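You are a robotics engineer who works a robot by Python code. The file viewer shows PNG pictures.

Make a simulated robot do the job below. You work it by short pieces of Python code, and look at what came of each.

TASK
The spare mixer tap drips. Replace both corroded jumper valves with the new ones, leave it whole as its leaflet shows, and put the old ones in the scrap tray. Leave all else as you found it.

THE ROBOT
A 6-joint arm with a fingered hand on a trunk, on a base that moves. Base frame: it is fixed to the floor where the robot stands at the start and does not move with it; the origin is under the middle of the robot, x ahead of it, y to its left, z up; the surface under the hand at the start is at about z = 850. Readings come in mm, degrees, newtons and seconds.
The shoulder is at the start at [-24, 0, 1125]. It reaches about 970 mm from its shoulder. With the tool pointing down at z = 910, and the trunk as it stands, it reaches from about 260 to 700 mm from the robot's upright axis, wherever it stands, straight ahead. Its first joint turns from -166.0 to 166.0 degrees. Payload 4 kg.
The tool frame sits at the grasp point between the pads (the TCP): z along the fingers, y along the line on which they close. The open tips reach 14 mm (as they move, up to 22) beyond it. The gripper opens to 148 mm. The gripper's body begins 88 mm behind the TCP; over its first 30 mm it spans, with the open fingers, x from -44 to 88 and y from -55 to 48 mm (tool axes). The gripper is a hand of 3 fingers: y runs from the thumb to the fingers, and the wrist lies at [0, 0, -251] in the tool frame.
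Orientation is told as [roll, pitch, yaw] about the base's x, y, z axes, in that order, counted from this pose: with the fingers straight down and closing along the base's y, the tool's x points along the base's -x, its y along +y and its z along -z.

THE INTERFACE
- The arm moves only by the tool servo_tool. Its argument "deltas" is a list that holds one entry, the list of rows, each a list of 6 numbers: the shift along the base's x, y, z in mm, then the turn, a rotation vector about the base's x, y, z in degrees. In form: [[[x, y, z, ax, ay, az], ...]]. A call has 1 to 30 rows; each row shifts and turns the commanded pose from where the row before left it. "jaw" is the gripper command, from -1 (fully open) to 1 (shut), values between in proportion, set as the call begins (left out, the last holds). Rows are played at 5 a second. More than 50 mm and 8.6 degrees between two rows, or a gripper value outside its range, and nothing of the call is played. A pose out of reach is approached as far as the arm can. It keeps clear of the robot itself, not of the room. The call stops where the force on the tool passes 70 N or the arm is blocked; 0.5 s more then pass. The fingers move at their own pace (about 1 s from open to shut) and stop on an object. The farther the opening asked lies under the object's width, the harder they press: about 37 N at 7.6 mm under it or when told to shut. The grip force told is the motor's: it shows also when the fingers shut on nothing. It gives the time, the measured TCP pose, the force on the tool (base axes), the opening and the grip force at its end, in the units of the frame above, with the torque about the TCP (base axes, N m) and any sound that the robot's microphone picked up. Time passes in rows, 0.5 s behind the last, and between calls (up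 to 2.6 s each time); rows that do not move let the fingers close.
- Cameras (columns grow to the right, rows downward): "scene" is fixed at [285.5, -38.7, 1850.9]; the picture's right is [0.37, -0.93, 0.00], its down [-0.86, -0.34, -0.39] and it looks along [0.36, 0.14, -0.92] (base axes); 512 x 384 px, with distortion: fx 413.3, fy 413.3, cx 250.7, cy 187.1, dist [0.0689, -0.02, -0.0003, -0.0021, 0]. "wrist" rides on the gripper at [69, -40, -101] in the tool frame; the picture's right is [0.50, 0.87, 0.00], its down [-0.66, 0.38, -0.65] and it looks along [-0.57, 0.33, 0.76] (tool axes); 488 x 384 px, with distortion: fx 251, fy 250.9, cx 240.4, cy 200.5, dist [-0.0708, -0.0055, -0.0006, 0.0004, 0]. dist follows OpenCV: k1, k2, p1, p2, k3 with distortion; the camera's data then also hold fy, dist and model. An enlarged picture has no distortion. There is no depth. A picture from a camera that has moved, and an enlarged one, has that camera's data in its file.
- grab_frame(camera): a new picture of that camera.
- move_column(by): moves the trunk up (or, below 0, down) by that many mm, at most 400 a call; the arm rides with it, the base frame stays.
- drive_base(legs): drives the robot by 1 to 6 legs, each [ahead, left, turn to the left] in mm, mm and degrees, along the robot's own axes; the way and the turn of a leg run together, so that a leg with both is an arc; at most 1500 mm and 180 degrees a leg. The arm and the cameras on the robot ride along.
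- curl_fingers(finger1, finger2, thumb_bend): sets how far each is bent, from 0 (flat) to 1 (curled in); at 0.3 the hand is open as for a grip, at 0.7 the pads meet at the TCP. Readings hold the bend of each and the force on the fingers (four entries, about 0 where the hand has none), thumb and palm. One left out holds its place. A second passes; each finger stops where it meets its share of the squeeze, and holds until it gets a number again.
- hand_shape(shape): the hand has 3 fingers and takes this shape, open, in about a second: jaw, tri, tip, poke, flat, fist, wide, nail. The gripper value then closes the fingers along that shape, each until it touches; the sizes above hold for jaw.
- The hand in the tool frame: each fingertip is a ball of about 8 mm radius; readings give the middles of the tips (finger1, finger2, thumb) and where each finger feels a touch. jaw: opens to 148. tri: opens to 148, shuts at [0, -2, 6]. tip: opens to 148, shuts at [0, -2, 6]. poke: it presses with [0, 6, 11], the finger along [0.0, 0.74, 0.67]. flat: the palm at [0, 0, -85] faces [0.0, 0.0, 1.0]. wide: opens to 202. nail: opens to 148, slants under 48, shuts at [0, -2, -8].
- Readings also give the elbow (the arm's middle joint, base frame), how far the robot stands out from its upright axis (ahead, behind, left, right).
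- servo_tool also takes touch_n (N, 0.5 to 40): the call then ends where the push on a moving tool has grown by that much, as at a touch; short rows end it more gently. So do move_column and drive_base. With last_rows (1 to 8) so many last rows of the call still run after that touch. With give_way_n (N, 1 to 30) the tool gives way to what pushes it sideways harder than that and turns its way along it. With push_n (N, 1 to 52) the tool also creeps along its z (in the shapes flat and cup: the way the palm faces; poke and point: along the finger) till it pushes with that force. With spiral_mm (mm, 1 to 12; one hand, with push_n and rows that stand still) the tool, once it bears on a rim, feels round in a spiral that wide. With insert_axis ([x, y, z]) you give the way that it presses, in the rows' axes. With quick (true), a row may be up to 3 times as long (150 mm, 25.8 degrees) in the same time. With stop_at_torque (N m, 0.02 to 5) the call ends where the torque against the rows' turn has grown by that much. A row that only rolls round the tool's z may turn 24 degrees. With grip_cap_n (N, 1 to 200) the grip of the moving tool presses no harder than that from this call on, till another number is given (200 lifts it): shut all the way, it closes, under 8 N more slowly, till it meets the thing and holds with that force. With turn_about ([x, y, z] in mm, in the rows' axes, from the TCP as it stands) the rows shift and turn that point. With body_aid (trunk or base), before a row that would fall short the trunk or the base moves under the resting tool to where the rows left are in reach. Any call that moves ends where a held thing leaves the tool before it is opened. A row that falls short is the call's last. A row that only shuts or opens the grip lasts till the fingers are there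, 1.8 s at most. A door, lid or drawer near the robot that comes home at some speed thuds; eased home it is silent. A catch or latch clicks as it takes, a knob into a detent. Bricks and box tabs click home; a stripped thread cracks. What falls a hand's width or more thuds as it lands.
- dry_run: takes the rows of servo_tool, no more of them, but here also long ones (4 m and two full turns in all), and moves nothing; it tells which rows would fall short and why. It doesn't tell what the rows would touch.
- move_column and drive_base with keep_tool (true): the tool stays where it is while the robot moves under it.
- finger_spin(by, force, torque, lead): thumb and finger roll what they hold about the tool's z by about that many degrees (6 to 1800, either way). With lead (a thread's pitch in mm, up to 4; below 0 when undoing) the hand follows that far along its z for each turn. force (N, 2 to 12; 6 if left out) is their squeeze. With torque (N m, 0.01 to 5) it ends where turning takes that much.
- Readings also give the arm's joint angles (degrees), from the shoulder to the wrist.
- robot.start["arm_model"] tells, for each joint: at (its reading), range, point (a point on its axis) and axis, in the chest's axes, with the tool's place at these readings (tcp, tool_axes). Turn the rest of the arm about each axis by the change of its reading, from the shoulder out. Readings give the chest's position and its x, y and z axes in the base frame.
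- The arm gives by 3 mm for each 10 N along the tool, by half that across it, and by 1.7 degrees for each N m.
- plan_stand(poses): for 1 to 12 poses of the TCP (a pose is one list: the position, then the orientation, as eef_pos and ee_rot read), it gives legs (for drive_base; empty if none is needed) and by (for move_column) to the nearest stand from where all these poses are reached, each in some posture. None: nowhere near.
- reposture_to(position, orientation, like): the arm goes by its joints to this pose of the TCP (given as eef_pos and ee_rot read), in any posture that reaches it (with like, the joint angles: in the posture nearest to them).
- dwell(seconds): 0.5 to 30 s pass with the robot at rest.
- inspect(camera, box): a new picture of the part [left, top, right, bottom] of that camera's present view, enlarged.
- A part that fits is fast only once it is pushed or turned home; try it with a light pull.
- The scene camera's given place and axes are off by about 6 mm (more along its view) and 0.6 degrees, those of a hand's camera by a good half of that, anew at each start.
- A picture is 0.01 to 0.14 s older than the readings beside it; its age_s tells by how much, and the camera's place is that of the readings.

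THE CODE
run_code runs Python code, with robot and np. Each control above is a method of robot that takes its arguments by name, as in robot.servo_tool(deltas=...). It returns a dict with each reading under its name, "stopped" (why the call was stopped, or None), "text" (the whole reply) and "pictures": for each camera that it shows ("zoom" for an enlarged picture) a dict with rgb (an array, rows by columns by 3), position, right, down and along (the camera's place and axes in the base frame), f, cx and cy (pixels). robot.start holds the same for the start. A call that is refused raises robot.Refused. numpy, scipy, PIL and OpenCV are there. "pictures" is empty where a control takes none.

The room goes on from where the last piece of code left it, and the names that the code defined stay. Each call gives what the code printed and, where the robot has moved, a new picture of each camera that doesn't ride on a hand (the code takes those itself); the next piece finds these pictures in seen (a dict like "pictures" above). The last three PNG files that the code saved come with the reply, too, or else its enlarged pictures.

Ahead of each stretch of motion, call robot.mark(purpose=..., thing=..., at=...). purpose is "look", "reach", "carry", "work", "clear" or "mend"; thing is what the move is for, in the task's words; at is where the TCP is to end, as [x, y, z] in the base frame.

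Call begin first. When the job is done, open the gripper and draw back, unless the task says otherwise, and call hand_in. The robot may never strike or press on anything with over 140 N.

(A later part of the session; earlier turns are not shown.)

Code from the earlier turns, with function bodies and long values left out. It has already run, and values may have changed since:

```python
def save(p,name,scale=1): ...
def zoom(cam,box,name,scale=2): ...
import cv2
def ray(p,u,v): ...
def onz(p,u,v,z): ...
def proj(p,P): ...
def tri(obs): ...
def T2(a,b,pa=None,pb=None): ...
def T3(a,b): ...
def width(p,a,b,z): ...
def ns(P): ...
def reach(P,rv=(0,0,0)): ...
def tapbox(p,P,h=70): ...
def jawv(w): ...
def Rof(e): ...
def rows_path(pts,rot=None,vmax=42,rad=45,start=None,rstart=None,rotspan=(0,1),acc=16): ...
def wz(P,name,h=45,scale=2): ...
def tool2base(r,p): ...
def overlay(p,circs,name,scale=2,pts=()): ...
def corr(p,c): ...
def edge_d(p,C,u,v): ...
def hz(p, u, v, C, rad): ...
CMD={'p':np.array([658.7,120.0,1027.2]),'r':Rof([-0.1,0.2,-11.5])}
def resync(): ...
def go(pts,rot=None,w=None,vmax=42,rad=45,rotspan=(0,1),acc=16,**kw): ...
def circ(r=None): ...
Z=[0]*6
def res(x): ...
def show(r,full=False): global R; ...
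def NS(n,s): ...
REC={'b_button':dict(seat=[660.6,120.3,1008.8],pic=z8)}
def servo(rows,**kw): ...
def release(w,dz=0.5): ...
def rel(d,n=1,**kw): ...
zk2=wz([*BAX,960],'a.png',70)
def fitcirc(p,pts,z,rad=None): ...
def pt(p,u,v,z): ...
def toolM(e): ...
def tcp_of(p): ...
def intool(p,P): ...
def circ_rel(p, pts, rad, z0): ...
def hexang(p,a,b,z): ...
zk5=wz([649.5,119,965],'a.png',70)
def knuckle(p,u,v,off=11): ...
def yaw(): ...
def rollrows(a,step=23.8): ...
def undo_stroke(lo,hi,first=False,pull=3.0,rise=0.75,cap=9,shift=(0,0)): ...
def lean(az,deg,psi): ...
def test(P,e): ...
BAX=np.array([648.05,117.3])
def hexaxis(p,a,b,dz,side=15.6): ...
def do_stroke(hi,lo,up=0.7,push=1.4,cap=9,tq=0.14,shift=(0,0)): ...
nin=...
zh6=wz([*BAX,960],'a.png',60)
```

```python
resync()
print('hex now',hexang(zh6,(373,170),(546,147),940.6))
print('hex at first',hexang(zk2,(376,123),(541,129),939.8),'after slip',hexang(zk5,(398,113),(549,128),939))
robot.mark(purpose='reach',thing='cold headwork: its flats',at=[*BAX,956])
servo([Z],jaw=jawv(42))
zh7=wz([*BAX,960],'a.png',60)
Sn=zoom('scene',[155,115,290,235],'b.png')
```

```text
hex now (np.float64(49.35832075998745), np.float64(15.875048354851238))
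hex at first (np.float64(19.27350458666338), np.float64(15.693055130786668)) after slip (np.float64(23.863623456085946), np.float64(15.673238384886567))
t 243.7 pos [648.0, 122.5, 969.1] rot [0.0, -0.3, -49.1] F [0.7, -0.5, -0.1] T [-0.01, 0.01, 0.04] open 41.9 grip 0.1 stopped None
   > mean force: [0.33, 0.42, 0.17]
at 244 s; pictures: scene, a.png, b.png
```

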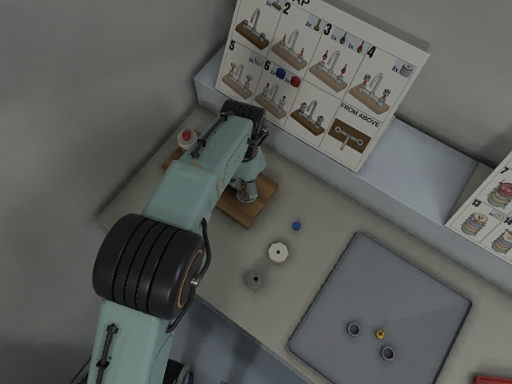

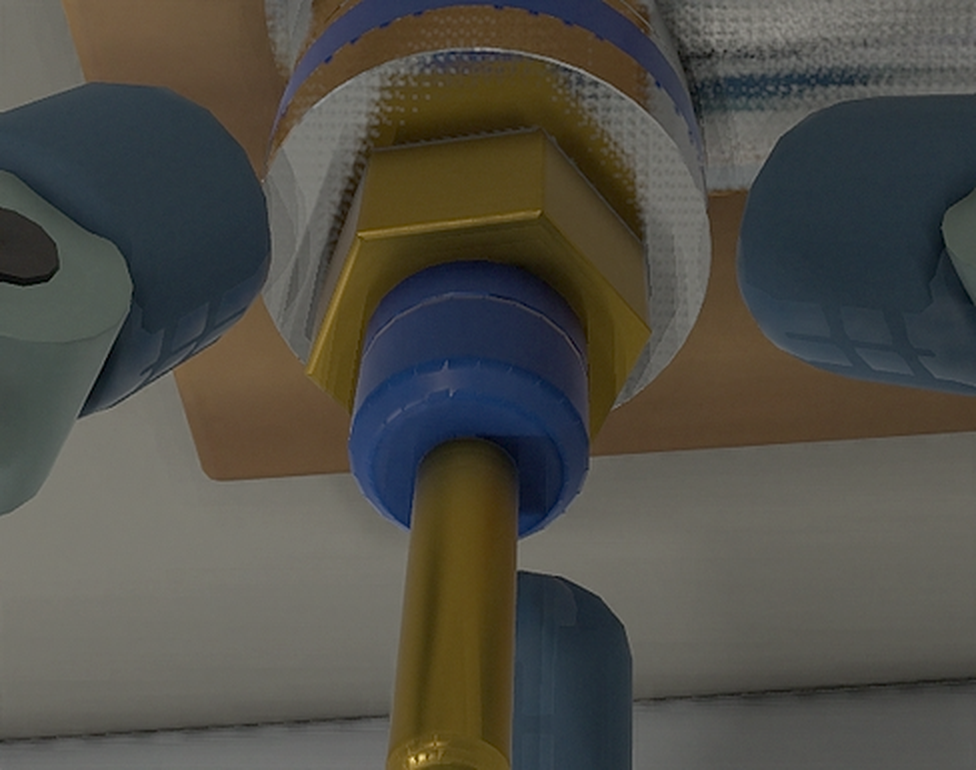

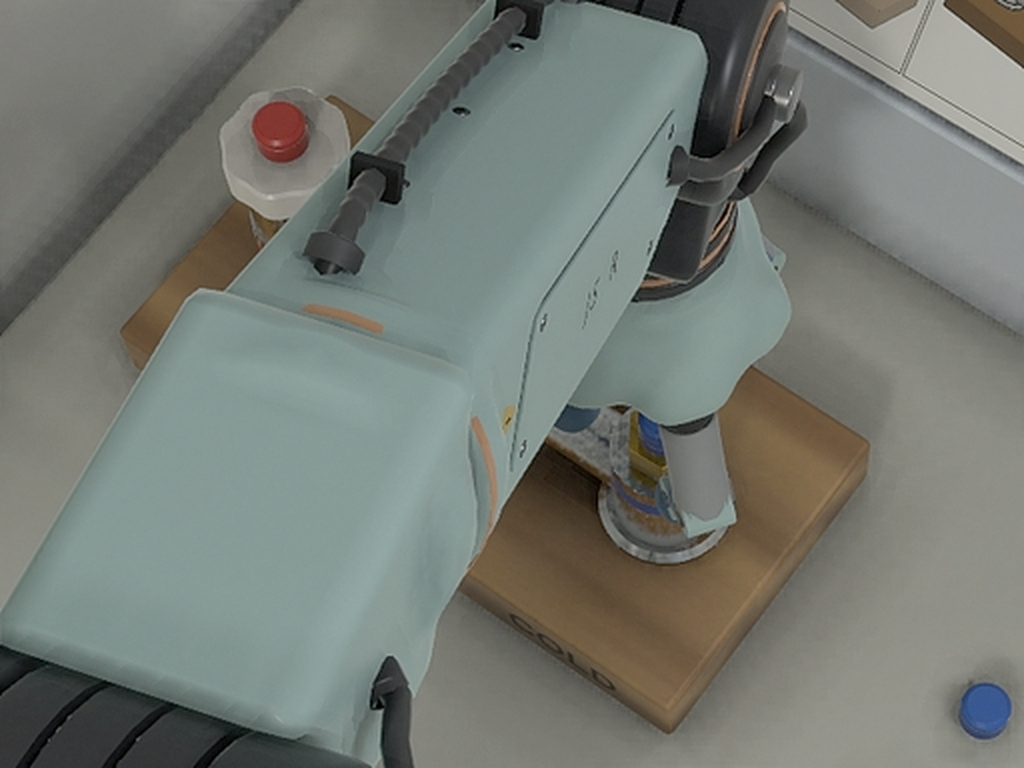

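```python
d,Cc,e=circ_rel(zh7,[(487,47),(340,100),(272,170),(640,105),(711,240),(670,360),(290,345)],21.5,940); print(d,Cc,e)
tgt=CMD['p']+[d[0],d[1],d[2]+15.6]; print(tgt)
go([tgt],rot=[0,0,20],vmax=10)
zh8=wz([*BAX,955],'a.png',60)
```

```text
[  0.8  -3.6 -28.6] [649.2 118.7 939.6] 0.5962532505600748
[648.7 118.9 956.2]
t 246.0 pos [648.2, 116.1, 956.9] rot [0.1, -0.2, 20.2] F [-0.4, 0.2, 0.2] T [0.0, 0.0, 0.03] open 41.9 grip 0.0 stopped None
at 246 s; pictures: scene, a.png
```

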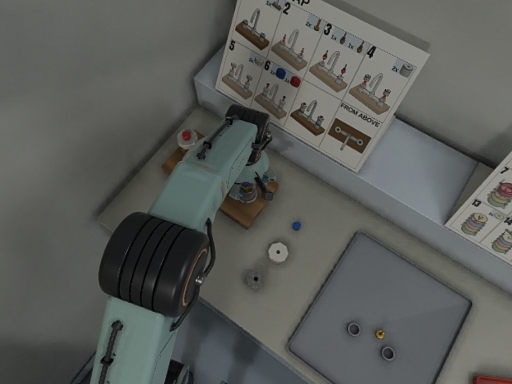

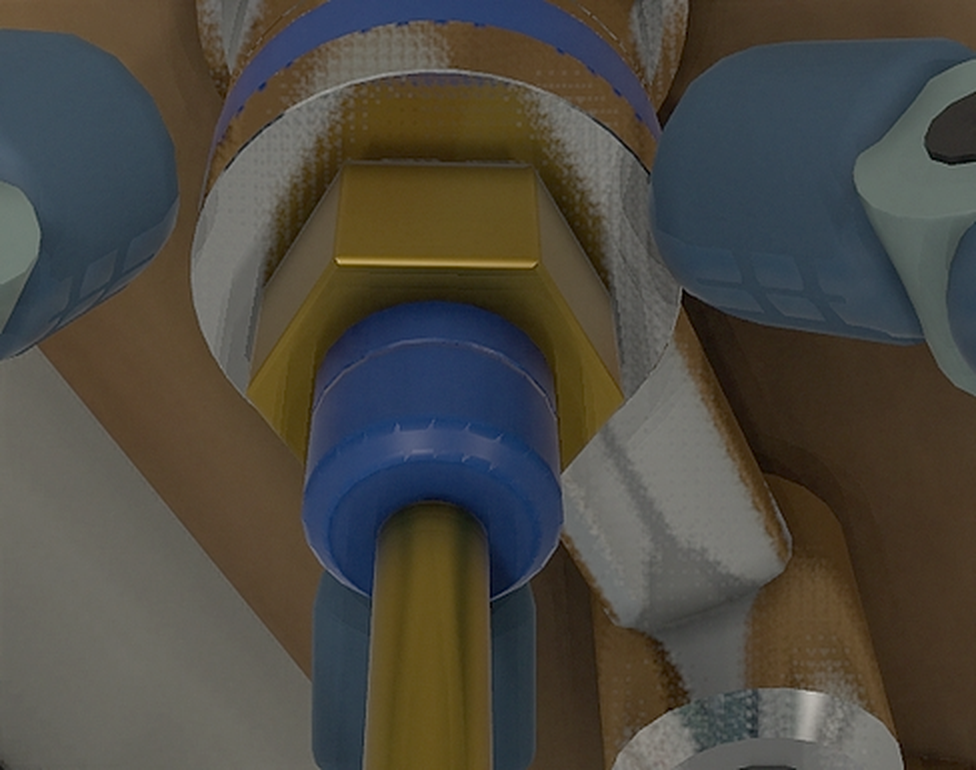

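```python
d,Cc,e=circ_rel(zh8,[(440,71),(280,120),(191,265),(600,122),(681,300),(240,392),(640,380)],21.5,940); print(d,Cc,e)
dd=np.array([d[0],d[1],d[2]+15.4])
if np.linalg.norm(dd)<4:
    servo([[*dd,0,0,0]])
    robot.mark(purpose='work',thing='cold headwork: tighten',at=list(CMD['p']))
    servo([Z,Z,Z,Z],jaw=1,grip_cap_n=18); circ()
    servo([[0,0,0,0,0,-4]]*4,stop_at_torque=0.3); circ()
    zh9=wz([*BAX,955],'a.png',60)
```

```text
[  0.3   2.2 -15.2] [650.5 118.  939.4] 0.31629404441853026
t 246.5 pos [648.6, 118.9, 955.2] rot [0.1, -0.2, 20.3] F [1.4, -0.5, 0.9] T [-0.01, 0.01, 0.02] open 41.9 grip 0.1 stopped None
t 248.6 pos [648.7, 118.4, 955.6] rot [0.1, -0.1, 20.2] F [0.4, -0.1, -0.4] T [0.01, 0.01, 0.01] open 23.7 grip 18.1 stopped None
   > mean force: [-0.18, -0.49, 0.27]
   > touch: [[10.6, 7.9, 5.6], [-10.2, 7.3, 5.4], [-0.7, -12.8, 4.3]]
   tips [[16.1, 8.9, 4.7], [-15.9, 9.3, 5.2], [0.4, -17.7, 5.3]] bend [0.65, 0.65, 0.64] ff [15.1, 14.6, 0.0, 0.0, 15.7, 0.0] centre(tool) [-0.   0.5] dia 20.4 centre(base) [648.5 118.9 950.5]
t 249.9 pos [649.9, 119.0, 955.8] rot [-0.1, 0.0, 4.6] F [1.4, -0.2, -2.9] T [-0.06, 0.0, 0.24] open 23.5 grip 17.6 stopped None
   > touch: [[12.9, 4.7, 5.3], [-9.1, 7.9, 6.2], [0.8, -12.6, 5.4]]
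   tips [[18.2, 7.3, 5.1], [-13.2, 11.2, 5.4], [0.4, -17.7, 5.3]] bend [0.64, 0.66, 0.64] ff [18.3, 13.5, 0.0, 0.0, 18.4, 0.0] centre(tool) [1.4 0.4] dia 20.3 centre(base) [648.5 119.3 950.5]
at 250 s; pictures: scene, a.png
```

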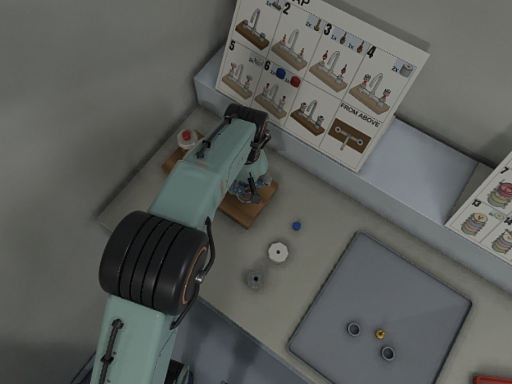

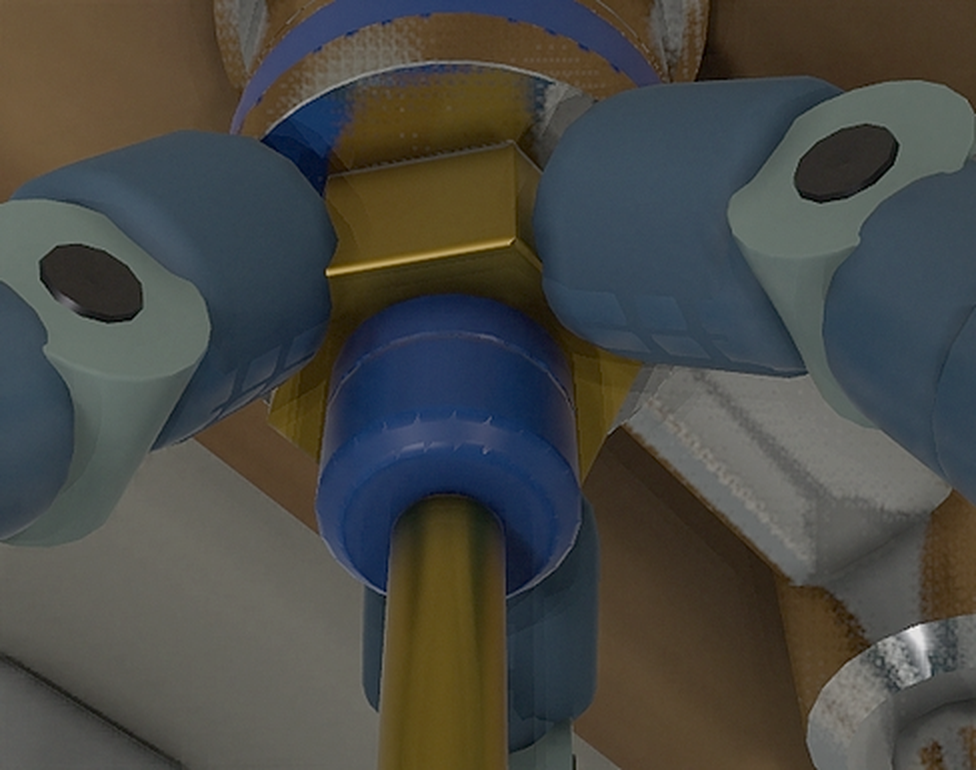

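```python
print(hexang(zh8,(343,164),(535,167),939.6),hexang(zh9,(328,179),(514,142),939.8))
servo([[0,0,-0.4,0,0,-4],[0,0,0,0,0,-4],Z,Z],stop_at_torque=0.16); circ()
zh10=wz([*BAX,955],'a.png',60)
```

```text
(np.float64(49.247322810426795), np.float64(15.962038749011061)) (np.float64(47.191762428757045), np.float64(15.698478631995751))
t 250.8 pos [649.6, 118.8, 955.7] rot [-0.1, 0.1, -2.9] F [1.6, -0.4, 0.9] T [-0.02, -0.01, 0.3] open 23.5 grip 17.9 stopped None
   > mean force: [2.57, 0.78, -0.05]
   > touch: [[13.5, 6.5, 4.9], [-9.5, 7.4, 5.4], [1.0, -12.7, 5.4]]
   tips [[16.8, 6.9, 5.0], [-14.2, 11.5, 5.1], [0.4, -17.7, 5.3]] bend [0.65, 0.66, 0.64] ff [18.1, 15.8, 0.0, 0.0, 17.9, 0.0] centre(tool) [-0.   0.3] dia 20.1 centre(base) [649.6 119.1 950.6]
at 251 s; pictures: scene, a.png
```

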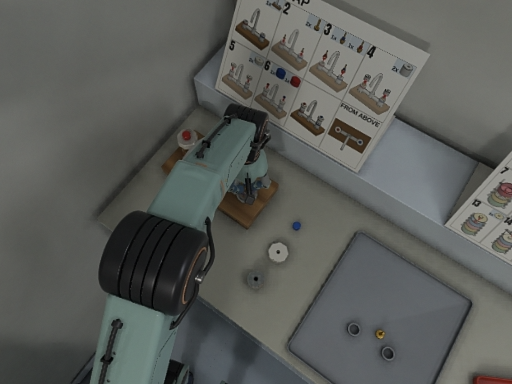

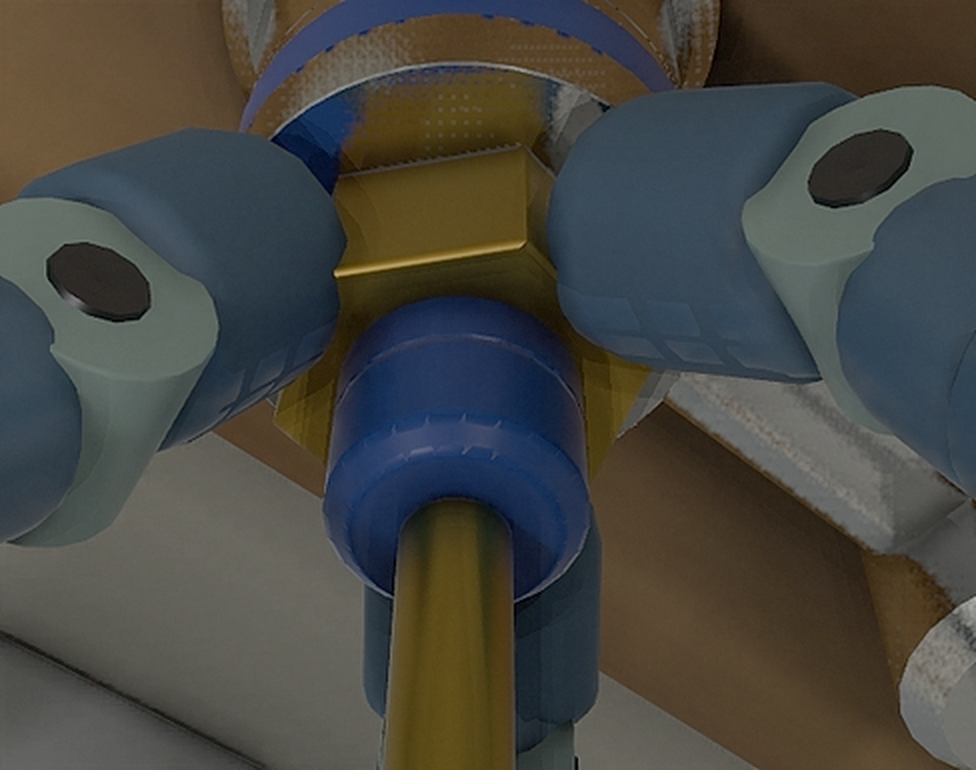

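```python
print(hexang(zh10,(338,180),(524,145),939.8))
servo([[0.3,0,0,0,0,-4],[0,0,0,0,0,-4],[0,0,0,0,0,-4],Z,Z],stop_at_torque=0.2); circ()
zh11=wz([*BAX,955],'a.png',60)
```

```text
(np.float64(39.16263294394784), np.float64(15.738348110874826))
t 252.1 pos [650.1, 118.5, 955.6] rot [-0.1, -0.3, -12.3] F [-0.7, -0.4, 0.7] T [-0.01, 0.05, 0.52] open 23.0 grip 18.0 stopped stopped in row 4: the torque grew by the amount asked; the commanded pose is now the measured one
   > touch: [[14.1, 5.1, 5.1], [-8.6, 7.9, 5.7], [1.0, -12.8, 5.3]]
   > stopped in row 4: the torque grew by the amount asked; the commanded pose is now the measured one
   tips [[18.5, 6.6, 5.2], [-13.5, 11.0, 5.4], [0.4, -17.7, 5.3]] bend [0.64, 0.66, 0.64] ff [21.1, 16.9, 0.1, 0.0, 20.9, 0.0] centre(tool) [1.4 0.5] dia 20.4 centre(base) [648.9 119.2 950.3]
at 252 s; pictures: scene, a.png
```

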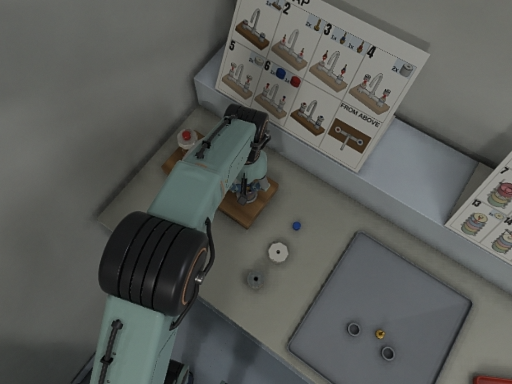

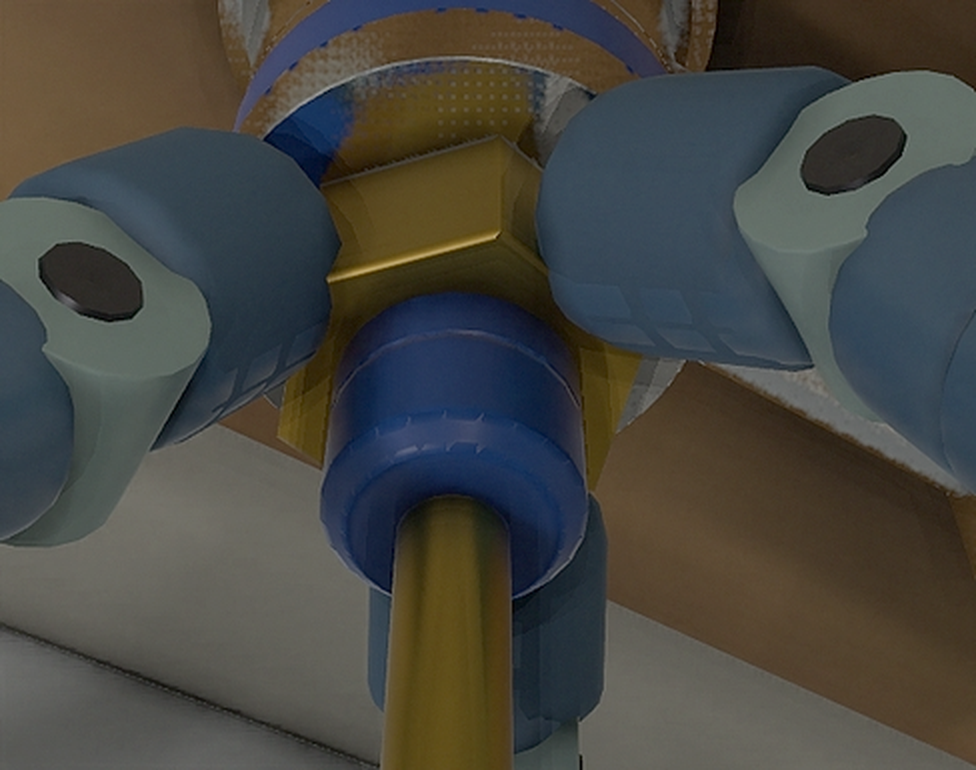

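```python
print(hexang(zh11,(322,185),(498,138),939.8)); resync()
robot.mark(purpose='clear',thing='cold headwork',at=[*CMD['p'][:2],1030])
servo([Z],jaw=jawv(50),grip_cap_n=12)
zh12=wz([*BAX,955],'a.png',60)
P=np.array(REC['b_shroud']['park'])
robot.mark(purpose='reach',thing='cold shroud',at=list(P))
go([[*CMD['p'][:2],1055],[*P[:2],985],[*P[:2],P[2]]],rot=[0,0,-11],rad=30)
def cmp_pic(p0,p1,box):
    # shift of the thing in p1 against p0 by template match; box in p0's doubled pixels
    a=cv2.cvtColor(p0['rgb'].astype(np.uint8),cv2.COLOR_RGB2GRAY); b=cv2.cvtColor(p1['rgb'].astype(np.uint8),cv2.COLOR_RGB2GRAY)
    s=p0['f']/p1['f']; Mx=np.array([[s,0,p0['cx']-s*p1['cx']],[0,s,p0['cy']-s*p1['cy']]]); b=cv2.warpAffine(b,Mx,a.shape[::-1])
    l,t,r,bt=[int(x/2) for x in box]; m=cv2.matchTemplate(b,a[t:bt,l:r],cv2.TM_CCOEFF_NORMED); _,q,_,(x,y)=cv2.minMaxLoc(m)
    return np.array([x-l,y-t])/p0['f']*120, q
zs3=wz([*P[:2],880],'b.png',70)
print(cmp_pic(REC['b_shroud']['parkpic'],zs3,[290,190,715,560]))
```

```text
(np.float64(34.300172368704224), np.float64(15.209288427224674))
t 254.0 pos [650.0, 117.5, 955.8] rot [-0.1, -0.3, -13.0] F [0.1, -0.5, 0.3] T [0.04, -0.02, 0.0] open 50.5 grip 0.0 stopped None
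   > mean force: [-0.07, -0.08, -0.19]
t 256.9 pos [457.9, 14.9, 880.6] rot [0.0, 0.0, -12.0] F [0.0, -0.4, -0.2] T [0.01, -0.01, -0.01] open 50.5 grip 0.1 stopped None
(array([1.1, 1.1]), 0.9064127802848816)
at 257 s; pictures: scene, a.png, b.png
```

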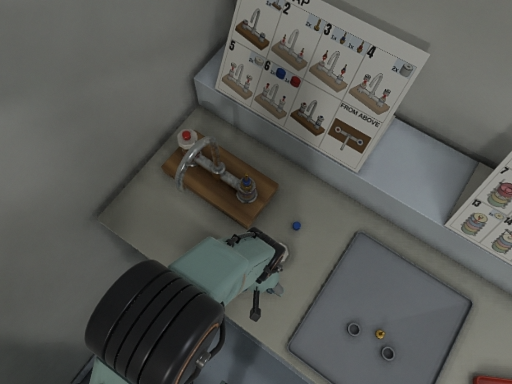

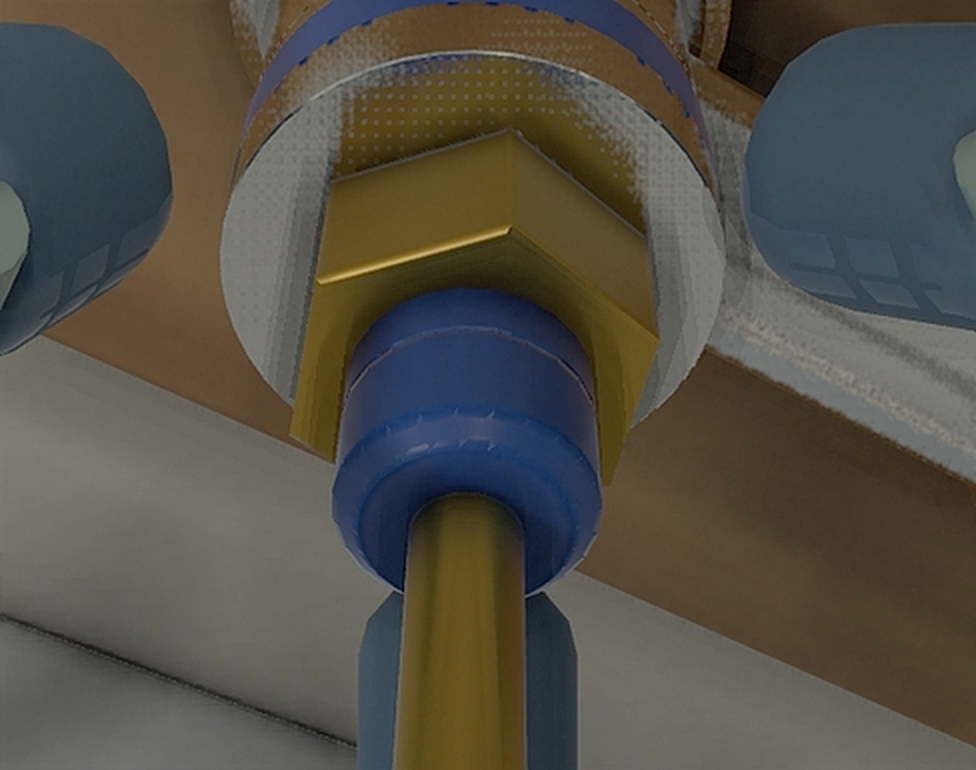

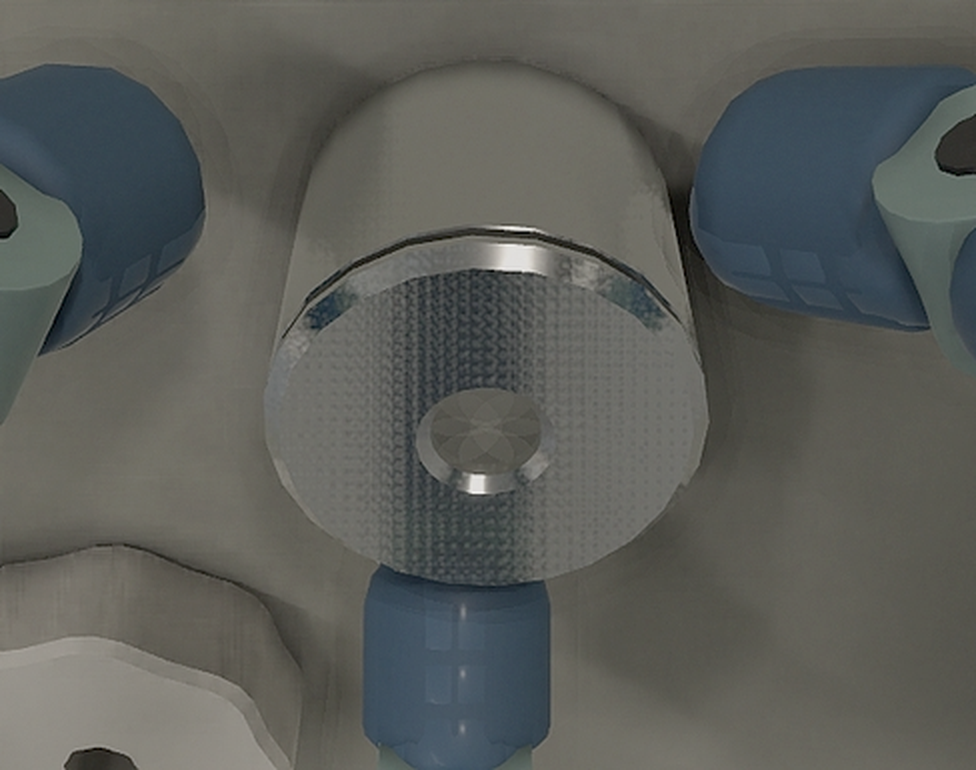

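```python
CMD['r']=Rof([0,0,-12.0])
servo([[0.3,3.1,1,0,0,0.8]])
servo([Z,Z,Z],jaw=1,grip_cap_n=10); circ()
zs4=wz([*CMD['p'][:2],880],'a.png',70)
print(circ_rel(zh12,[(470,50),(310,102),(221,250),(635,105),(722,255),(270,385),(680,385)],21.5,940))
BAX=np.array([649.2,118.6])
robot.mark(purpose='carry',thing='cold shroud',at=[*BAX,971])
go([[*CMD['p'][:2],985],[615,100,1062],[*BAX,1062],[*BAX,1040]],rot=[0,0,-11],rad=35); circ()
zs5=wz([*BAX,1010],'b.png',70)
```

```text
t 257.4 pos [458.2, 19.4, 882.0] rot [0.0, -0.1, -10.9] F [0.1, -0.3, -0.9] T [-0.01, 0.03, -0.02] open 50.5 grip 0.1 stopped None
t 259.0 pos [458.1, 19.1, 881.8] rot [0.0, -0.1, -10.9] F [0.1, -0.4, 0.4] T [0.02, 0.01, 0.01] open 36.4 grip 10.2 stopped None
   > mean force: [-0.09, -0.21, 0.2]
   > touch: [[17.8, 9.4, 5.0], [-17.1, 11.0, 5.0], [-0.7, -19.0, 5.0]]
   tips [[22.5, 12.5, 5.5], [-21.6, 13.0, 6.5], [-0.6, -23.6, 4.4]] bend [0.61, 0.61, 0.61] ff [8.4, 8.1, 0.1, 0.0, 8.4, 0.1] centre(tool) [0.3 1.3] dia 33.7 centre(base) [458.   20.4 876.3]
(array([ -2.1,   0.3, -13. ]), array([648.1, 118.6, 940.5]), np.float64(0.2018011335116192))
t 261.7 pos [650.2, 117.9, 1038.8] rot [0.0, 0.0, -10.9] F [0.1, -0.6, -0.2] T [0.01, -0.01, 0.0] open 36.4 grip 9.5 stopped None
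   > touch: [[17.7, 8.9, 5.3], [-17.7, 11.5, 5.6], [-0.6, -17.6, 5.1]]
   tips [[22.5, 12.5, 5.5], [-21.6, 13.0, 6.5], [-0.6, -23.6, 4.4]] bend [0.61, 0.61, 0.61] ff [8.4, 8.0, 0.0, 0.0, 8.1, 0.1] centre(tool) [0.3 1.3] dia 33.7 centre(base) [ 650.1  119.2 1033.3]
at 262 s; pictures: scene, a.png, b.png
```

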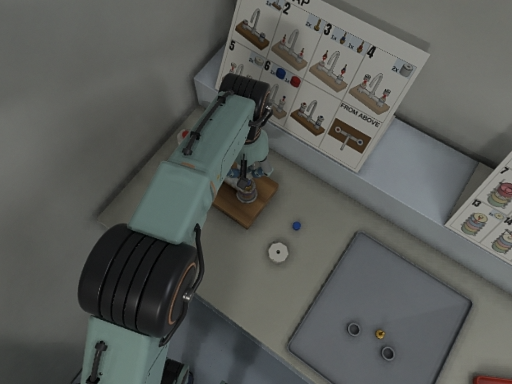

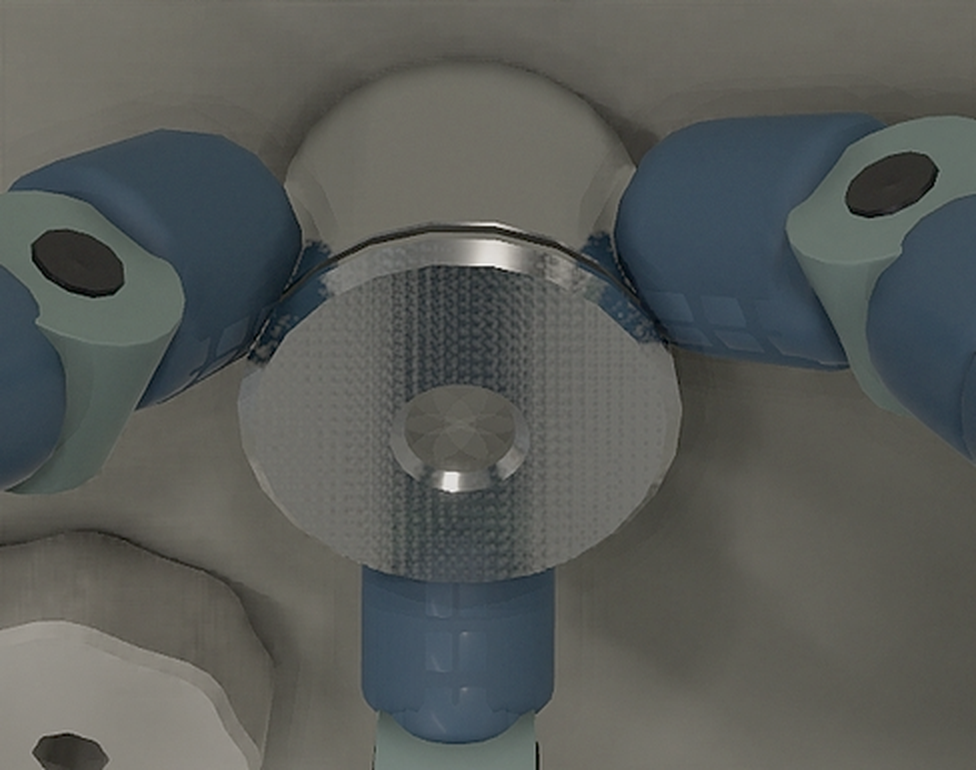

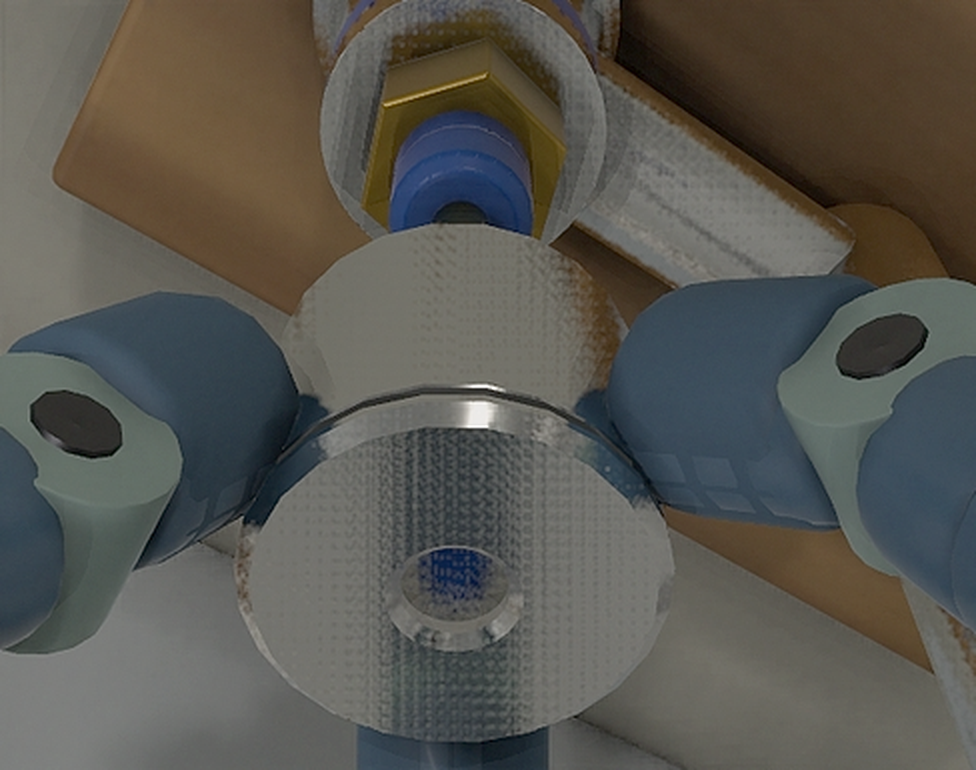

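```python
d,Cc,e=circ_rel(zs5,[(320,130),(607,128),(345,45),(583,45),(360,228),(575,222)],21.5,940); print('body',d,Cc,e)
t,M=tcp_of(zs5)
for dz in (4,5,6,7): print(dz,fitcirc(zs5,[(236,578),(674,580),(455,742),(300,692),(610,692)],t[2]+dz)[0]-[*t[:2],0],pt(zs5,455,597,t[2]+dz)-t)
```

```text
body [ -2.8   0.  -97. ] [648.  117.7 941.1] 0.2520185102159225
4 [ 0.8  1.  20.4] [1.6 1.3 4. ]
5 [ 0.   0.8 20.2] [0.8 1.1 5. ]
6 [-0.8  0.5 20. ] [0.  0.8 6. ]
7 [-1.6  0.3 19.8] [-0.8  0.6  7. ]
at 262 s; pictures: none, as the robot has not moved
```

```python
c=CMD['p']+[-2.0,-0.6,0]
go([[c[0],c[1],1028],[c[0],c[1],1002]],vmax=14,rad=6)
zs6=wz([*BAX,1000],'a.png',60)
```

```text
t 262.8 pos [648.3, 116.8, 1001.0] rot [0.0, 0.0, -10.9] F [0.7, -0.7, -0.2] T [0.0, 0.0, 0.0] open 36.4 grip 6.7 stopped None
   > touch: [[16.8, 9.0, 5.0], [-17.2, 9.6, 4.9], [-0.6, -18.6, 5.3]]
at 263 s; pictures: scene, a.png
```

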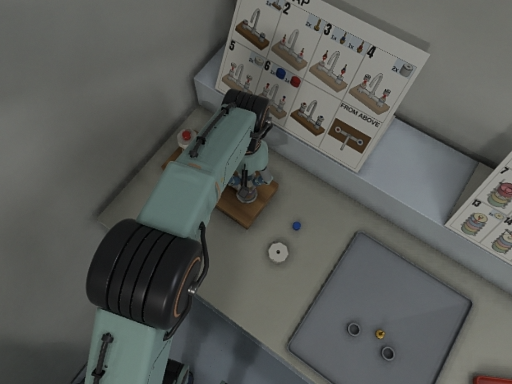

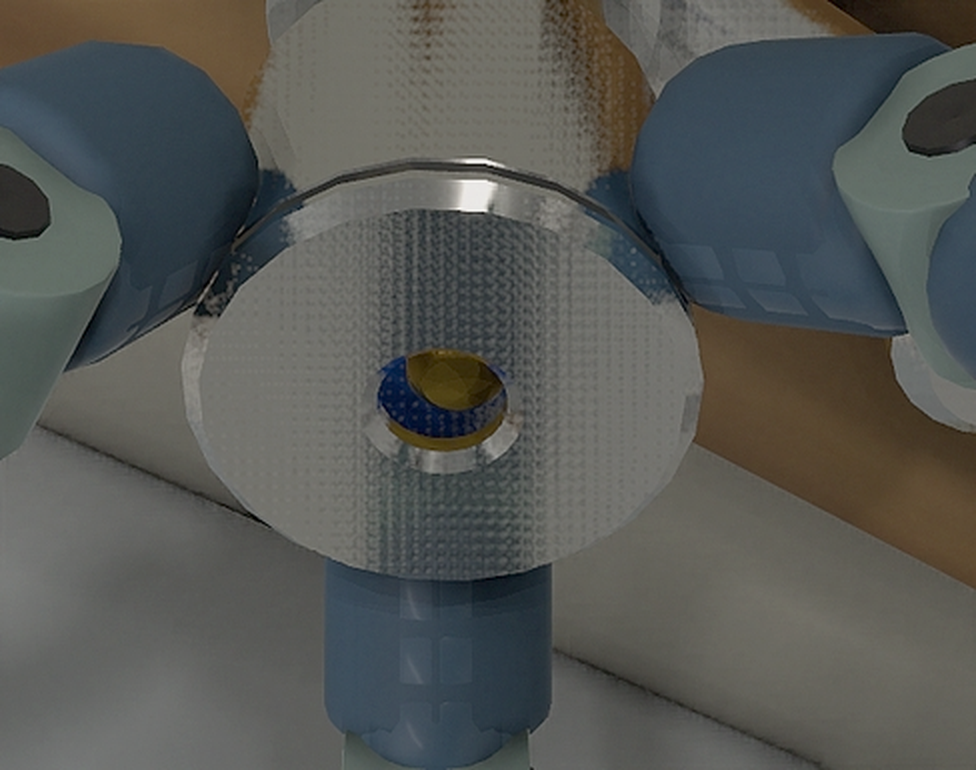

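```python
z0=CMD['p'][2]
servo([[-0.1,0.8,-2,0,0,0]]+[[0,0,-4,0,0,0]]*7+[[0,0,-2,0,0,0]]*3,touch_n=3); circ(); print('sank',z0-CMD['p'][2])
zs7=wz([*BAX,972],'a.png',70)
```

```text
t 265.5 pos [647.3, 117.4, 971.4] rot [0.0, -0.1, -10.9] F [0.2, 0.7, 1.2] T [0.01, 0.02, -0.01] open 36.4 grip 8.3 stopped stopped in row 11: the force on the tool changed by as much as was asked; the commanded pose now lies on the row's line, as far along as the tool got
   > touch: [[18.0, 9.4, 4.5], [-17.0, 11.6, 5.0], [-0.2, -19.2, 5.1]]
   > stopped in row 11: the force on the tool changed by as much as was asked; the commanded pose now lies on the row's line, as far along as the tool got
   tips [[22.5, 12.5, 5.5], [-22.0, 12.3, 5.7], [-0.6, -23.6, 4.4]] bend [0.61, 0.61, 0.61] ff [7.4, 6.9, 0.1, 0.0, 6.7, 0.0] centre(tool) [0.3 1.3] dia 33.8 centre(base) [647.3 118.7 966.2]
sank 30.600000000000023
at 265 s; pictures: scene, a.png
```

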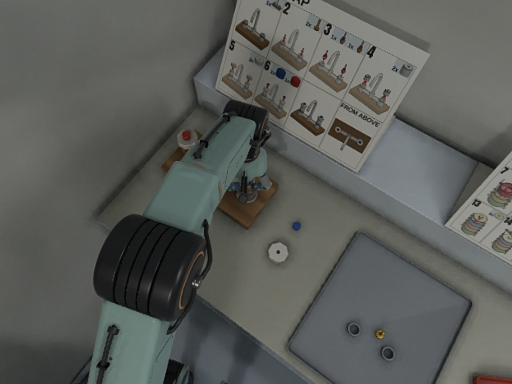

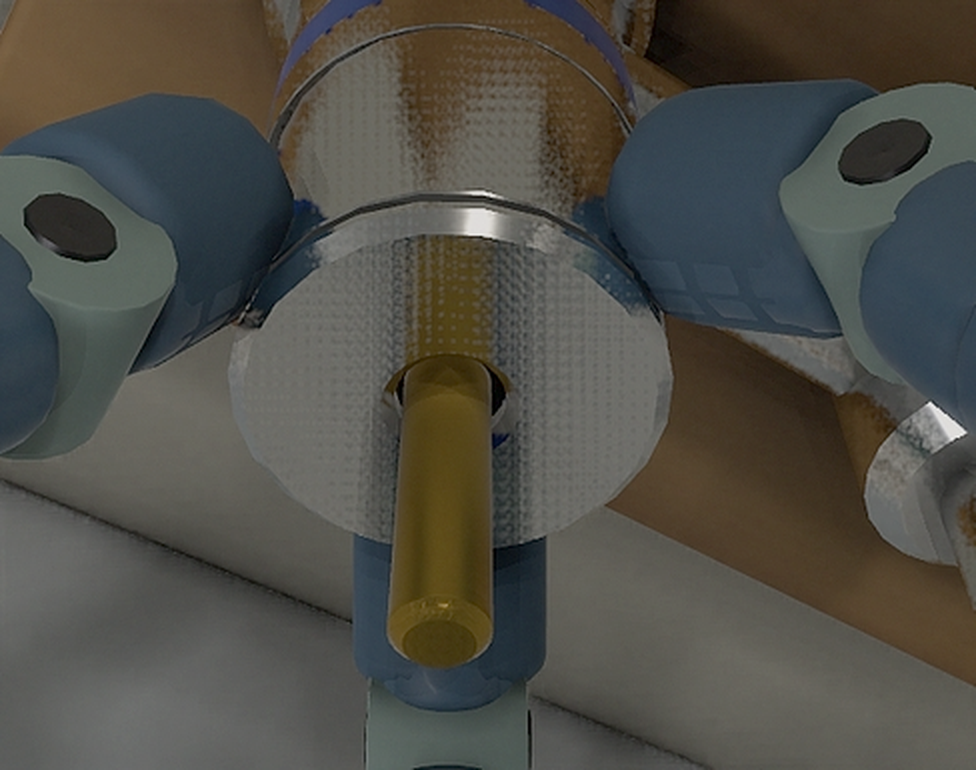

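```python
t,M=tcp_of(zs7); sp=pt(zs7,439,642,t[2]+31)-t; print(sp,CMD['p']); SPB=CMD['p'][:2]+sp[:2]
robot.mark(purpose='clear',thing='cold shroud',at=[*CMD['p'][:2],1030])
release(61,0)
P=np.array([539.6,-7.0,866.5])
robot.mark(purpose='reach',thing='cold handle',at=list(P))
go([[*CMD['p'][:2],1058],[*P[:2],980],P],rot=[0,0,-11],rad=30)
zh_=wz([*P[:2],865],'a.png',70)
print(cmp_pic(REC['b_handle']['parkpic'],zh_,[230,130,690,570]))
```

```text
[ 3.7  1.2 31. ] [647.1 118.8 971.4]
t 266.6 pos [647.2, 117.3, 971.0] rot [0.0, -0.1, -10.9] F [0.4, -0.1, -0.6] T [-0.05, -0.01, 0.02] open 61.6 grip 0.1 stopped None
   > mean force: [0.22, -0.03, 0.58]
t 269.3 pos [538.3, -8.0, 865.1] rot [0.0, 0.0, -10.9] F [0.0, -0.4, 1.5] T [0.02, 0.01, 0.0] open 61.5 grip 0.0 stopped None
   > touch: [[34.3, 17.0, 15.1], -, -]
(array([0.4, 0.9]), 0.9885694980621338)
at 269 s; pictures: scene, a.png
```

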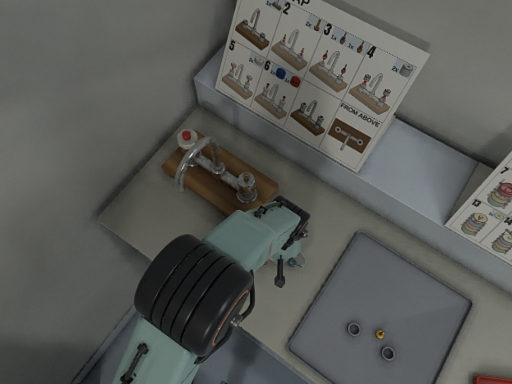

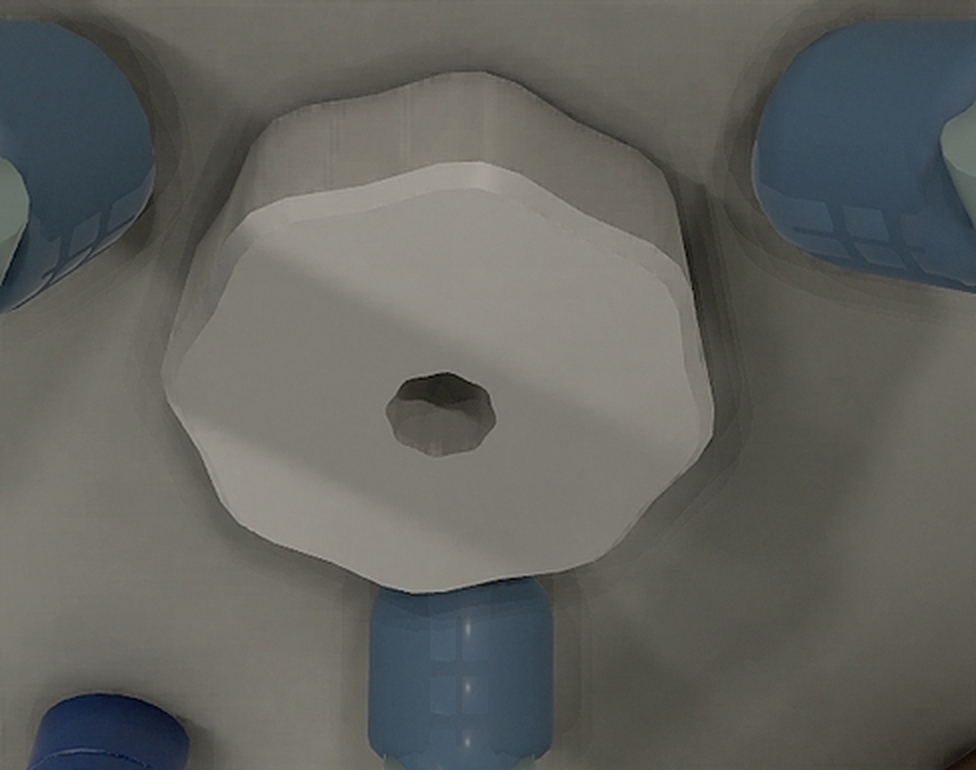

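```python
servo([[1.6,-0.2,0.8,0,0,0]])
servo([Z,Z,Z],jaw=1,grip_cap_n=10); circ()
BAX=np.array([647.8,119.0])
robot.mark(purpose='carry',thing='cold handle',at=[*BAX,992])
go([[*CMD['p'][:2],975],[625,92,1055],[*BAX,1055],[*BAX,1030]],rot=[0,0,-11],rad=35); circ()
zh_2=wz([*BAX,1000],'a.png',75)
```

```text
t 269.9 pos [540.6, -9.4, 865.7] rot [0.0, 0.0, -10.9] F [1.2, 0.0, -0.5] T [0.01, 0.03, 0.0] open 61.5 grip 0.1 stopped None
t 271.6 pos [540.7, -9.4, 865.6] rot [0.0, -0.1, -10.9] F [0.3, 0.2, -0.9] T [0.02, -0.04, -0.02] open 47.2 grip 10.3 stopped None
   > mean force: [0.0, 0.26, 0.14]
   > touch: [[21.0, 13.7, 5.7], [-22.4, 11.0, 5.6], [0.7, -24.0, 5.2]]
   tips [[26.2, 14.7, 5.0], [-26.2, 14.7, 4.3], [0.0, -30.4, 5.4]] bend [0.58, 0.58, 0.57] ff [7.6, 8.0, 0.0, 0.0, 7.6, 0.0] centre(tool) [-0.  -0.2] dia 44.3 centre(base) [540.7  -9.6 860.7]
t 274.0 pos [648.3, 119.2, 1030.5] rot [0.0, 0.0, -10.9] F [0.2, 0.3, -0.4] T [-0.02, 0.03, 0.01] open 46.2 grip 10.2 stopped None
   > touch: [[20.3, 13.1, 4.2], [-21.2, 10.8, 5.3], [1.0, -25.0, 5.2]]
   tips [[25.8, 13.8, 4.8], [-25.3, 15.6, 4.7], [0.0, -30.4, 5.4]] bend [0.58, 0.59, 0.57] ff [7.0, 7.7, 0.0, 0.0, 7.9, 0.0] centre(tool) [-0.3 -0.6] dia 43.6 centre(base) [ 648.5  118.6 1025.5]
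at 274 s; pictures: scene, a.png
```

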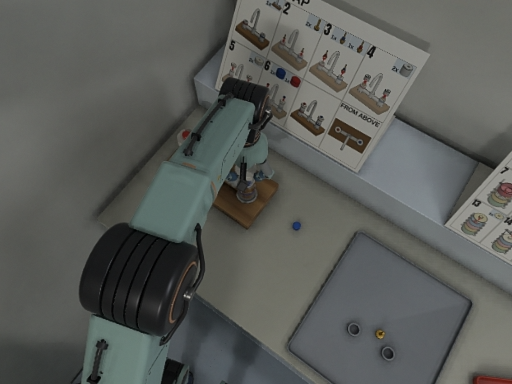

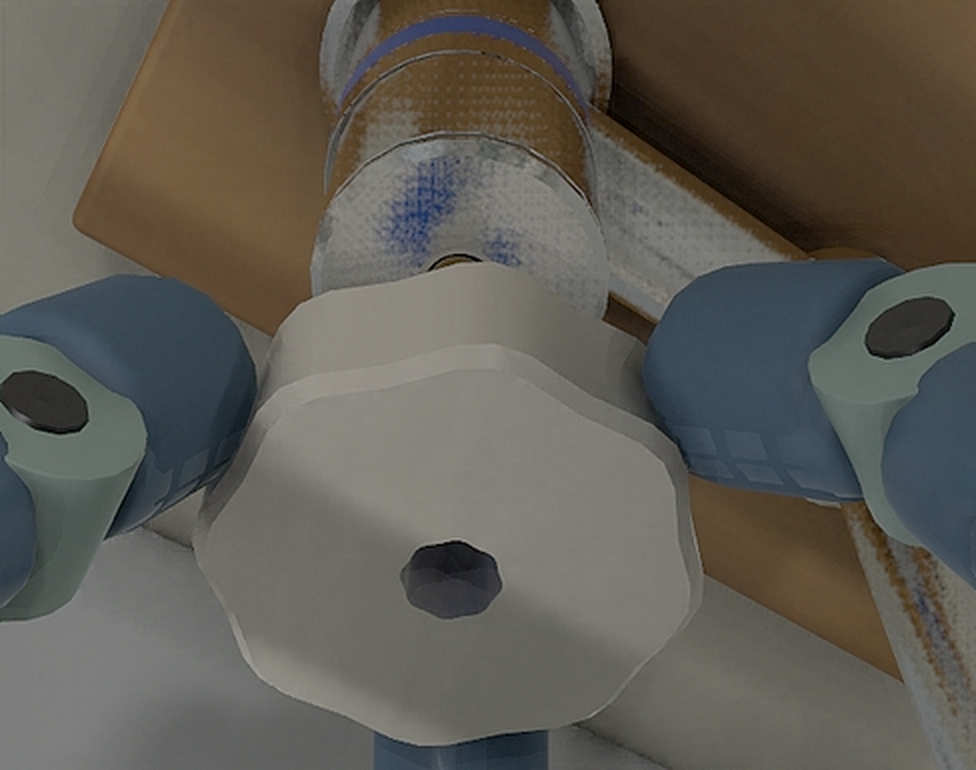

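```python
t,M=tcp_of(zh_2)
d,Cc,e=circ_rel(zh_2,[(462,132),(365,165),(555,165),(311,275),(609,280)],20,975); print('shroud',d,Cc,e)
print('body rim',fitcirc(zh_2,[(465,50),(385,78),(545,78)],940.5,21.3)[0]-t[:2], 'groove fixed z',fitcirc(zh_2,[(462,132),(365,165),(555,165),(311,275),(609,280)],974.5)[0]-[*t[:2],0])
for dz in (1,2,3): print(dz,pt(zh_2,451,579,t[2]+dz)-t)
p0=REC['b_handle']['pic']; t0,M0_=tcp_of(p0)
print('seat pic: tcp',t0,'hole',pt(p0,458,416,994.4)-t0,'spindle',pt(p0,450,469,1002)-t0, 'width ratio',508/zh_2['f']/(547/p0['f']))
```

```text
shroud [ -2.7  -0.8 -54.6] [646.3 117.4 974.9] 0.12287468977012495
body rim [-0.9  0.2] groove fixed z [-2.5 -0.8 20.1]
1 [3.1 0.8 1. ]
2 [2.3 0.6 2. ]
3 [1.5 0.3 3. ]
seat pic: tcp [661.  121.3 989.5] hole [ 0.3 -1.   4.9] spindle [ 0.3 -1.5 12.5] width ratio 1.0073727412419184
at 274 s; pictures: none, as the robot has not moved
```

```python
z0=CMD['p'][2]
servo([[-1.5,-0.2,-4,0,0,0]]+[[0,0,-4,0,0,0]]*8+[[0,0,-2,0,0,0]]*4,touch_n=3); circ(); print('sank',z0-CMD['p'][2])
zh_3=wz([*BAX,990],'a.png',70)
```

```text
t 275.7 pos [647.0, 117.1, 1012.8] rot [0.0, -0.1, -10.9] F [1.7, 0.8, -1.0] T [0.0, -0.04, 0.01] open 45.8 grip 9.6 stopped stopped in row 6: the force on the tool changed by as much as was asked; the commanded pose now lies on the row's line, as far along as the tool got
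   > touch: [[20.3, 13.3, 4.6], [-21.8, 11.1, 4.6], [0.9, -23.4, 5.0]]
   > stopped in row 6: the force on the tool changed by as much as was asked; the commanded pose now lies on the row's line, as far along as the tool got
   tips [[24.8, 15.1, 4.9], [-26.2, 15.4, 5.2], [0.0, -30.4, 5.4]] bend [0.59, 0.58, 0.58] ff [7.0, 8.9, 0.0, 0.0, 7.3, 0.0] centre(tool) [-0.8 -0.5] dia 43.9 centre(base) [ 647.7  116.5 1007.6]
sank 17.200000000000045
at 276 s; pictures: scene, a.png
```

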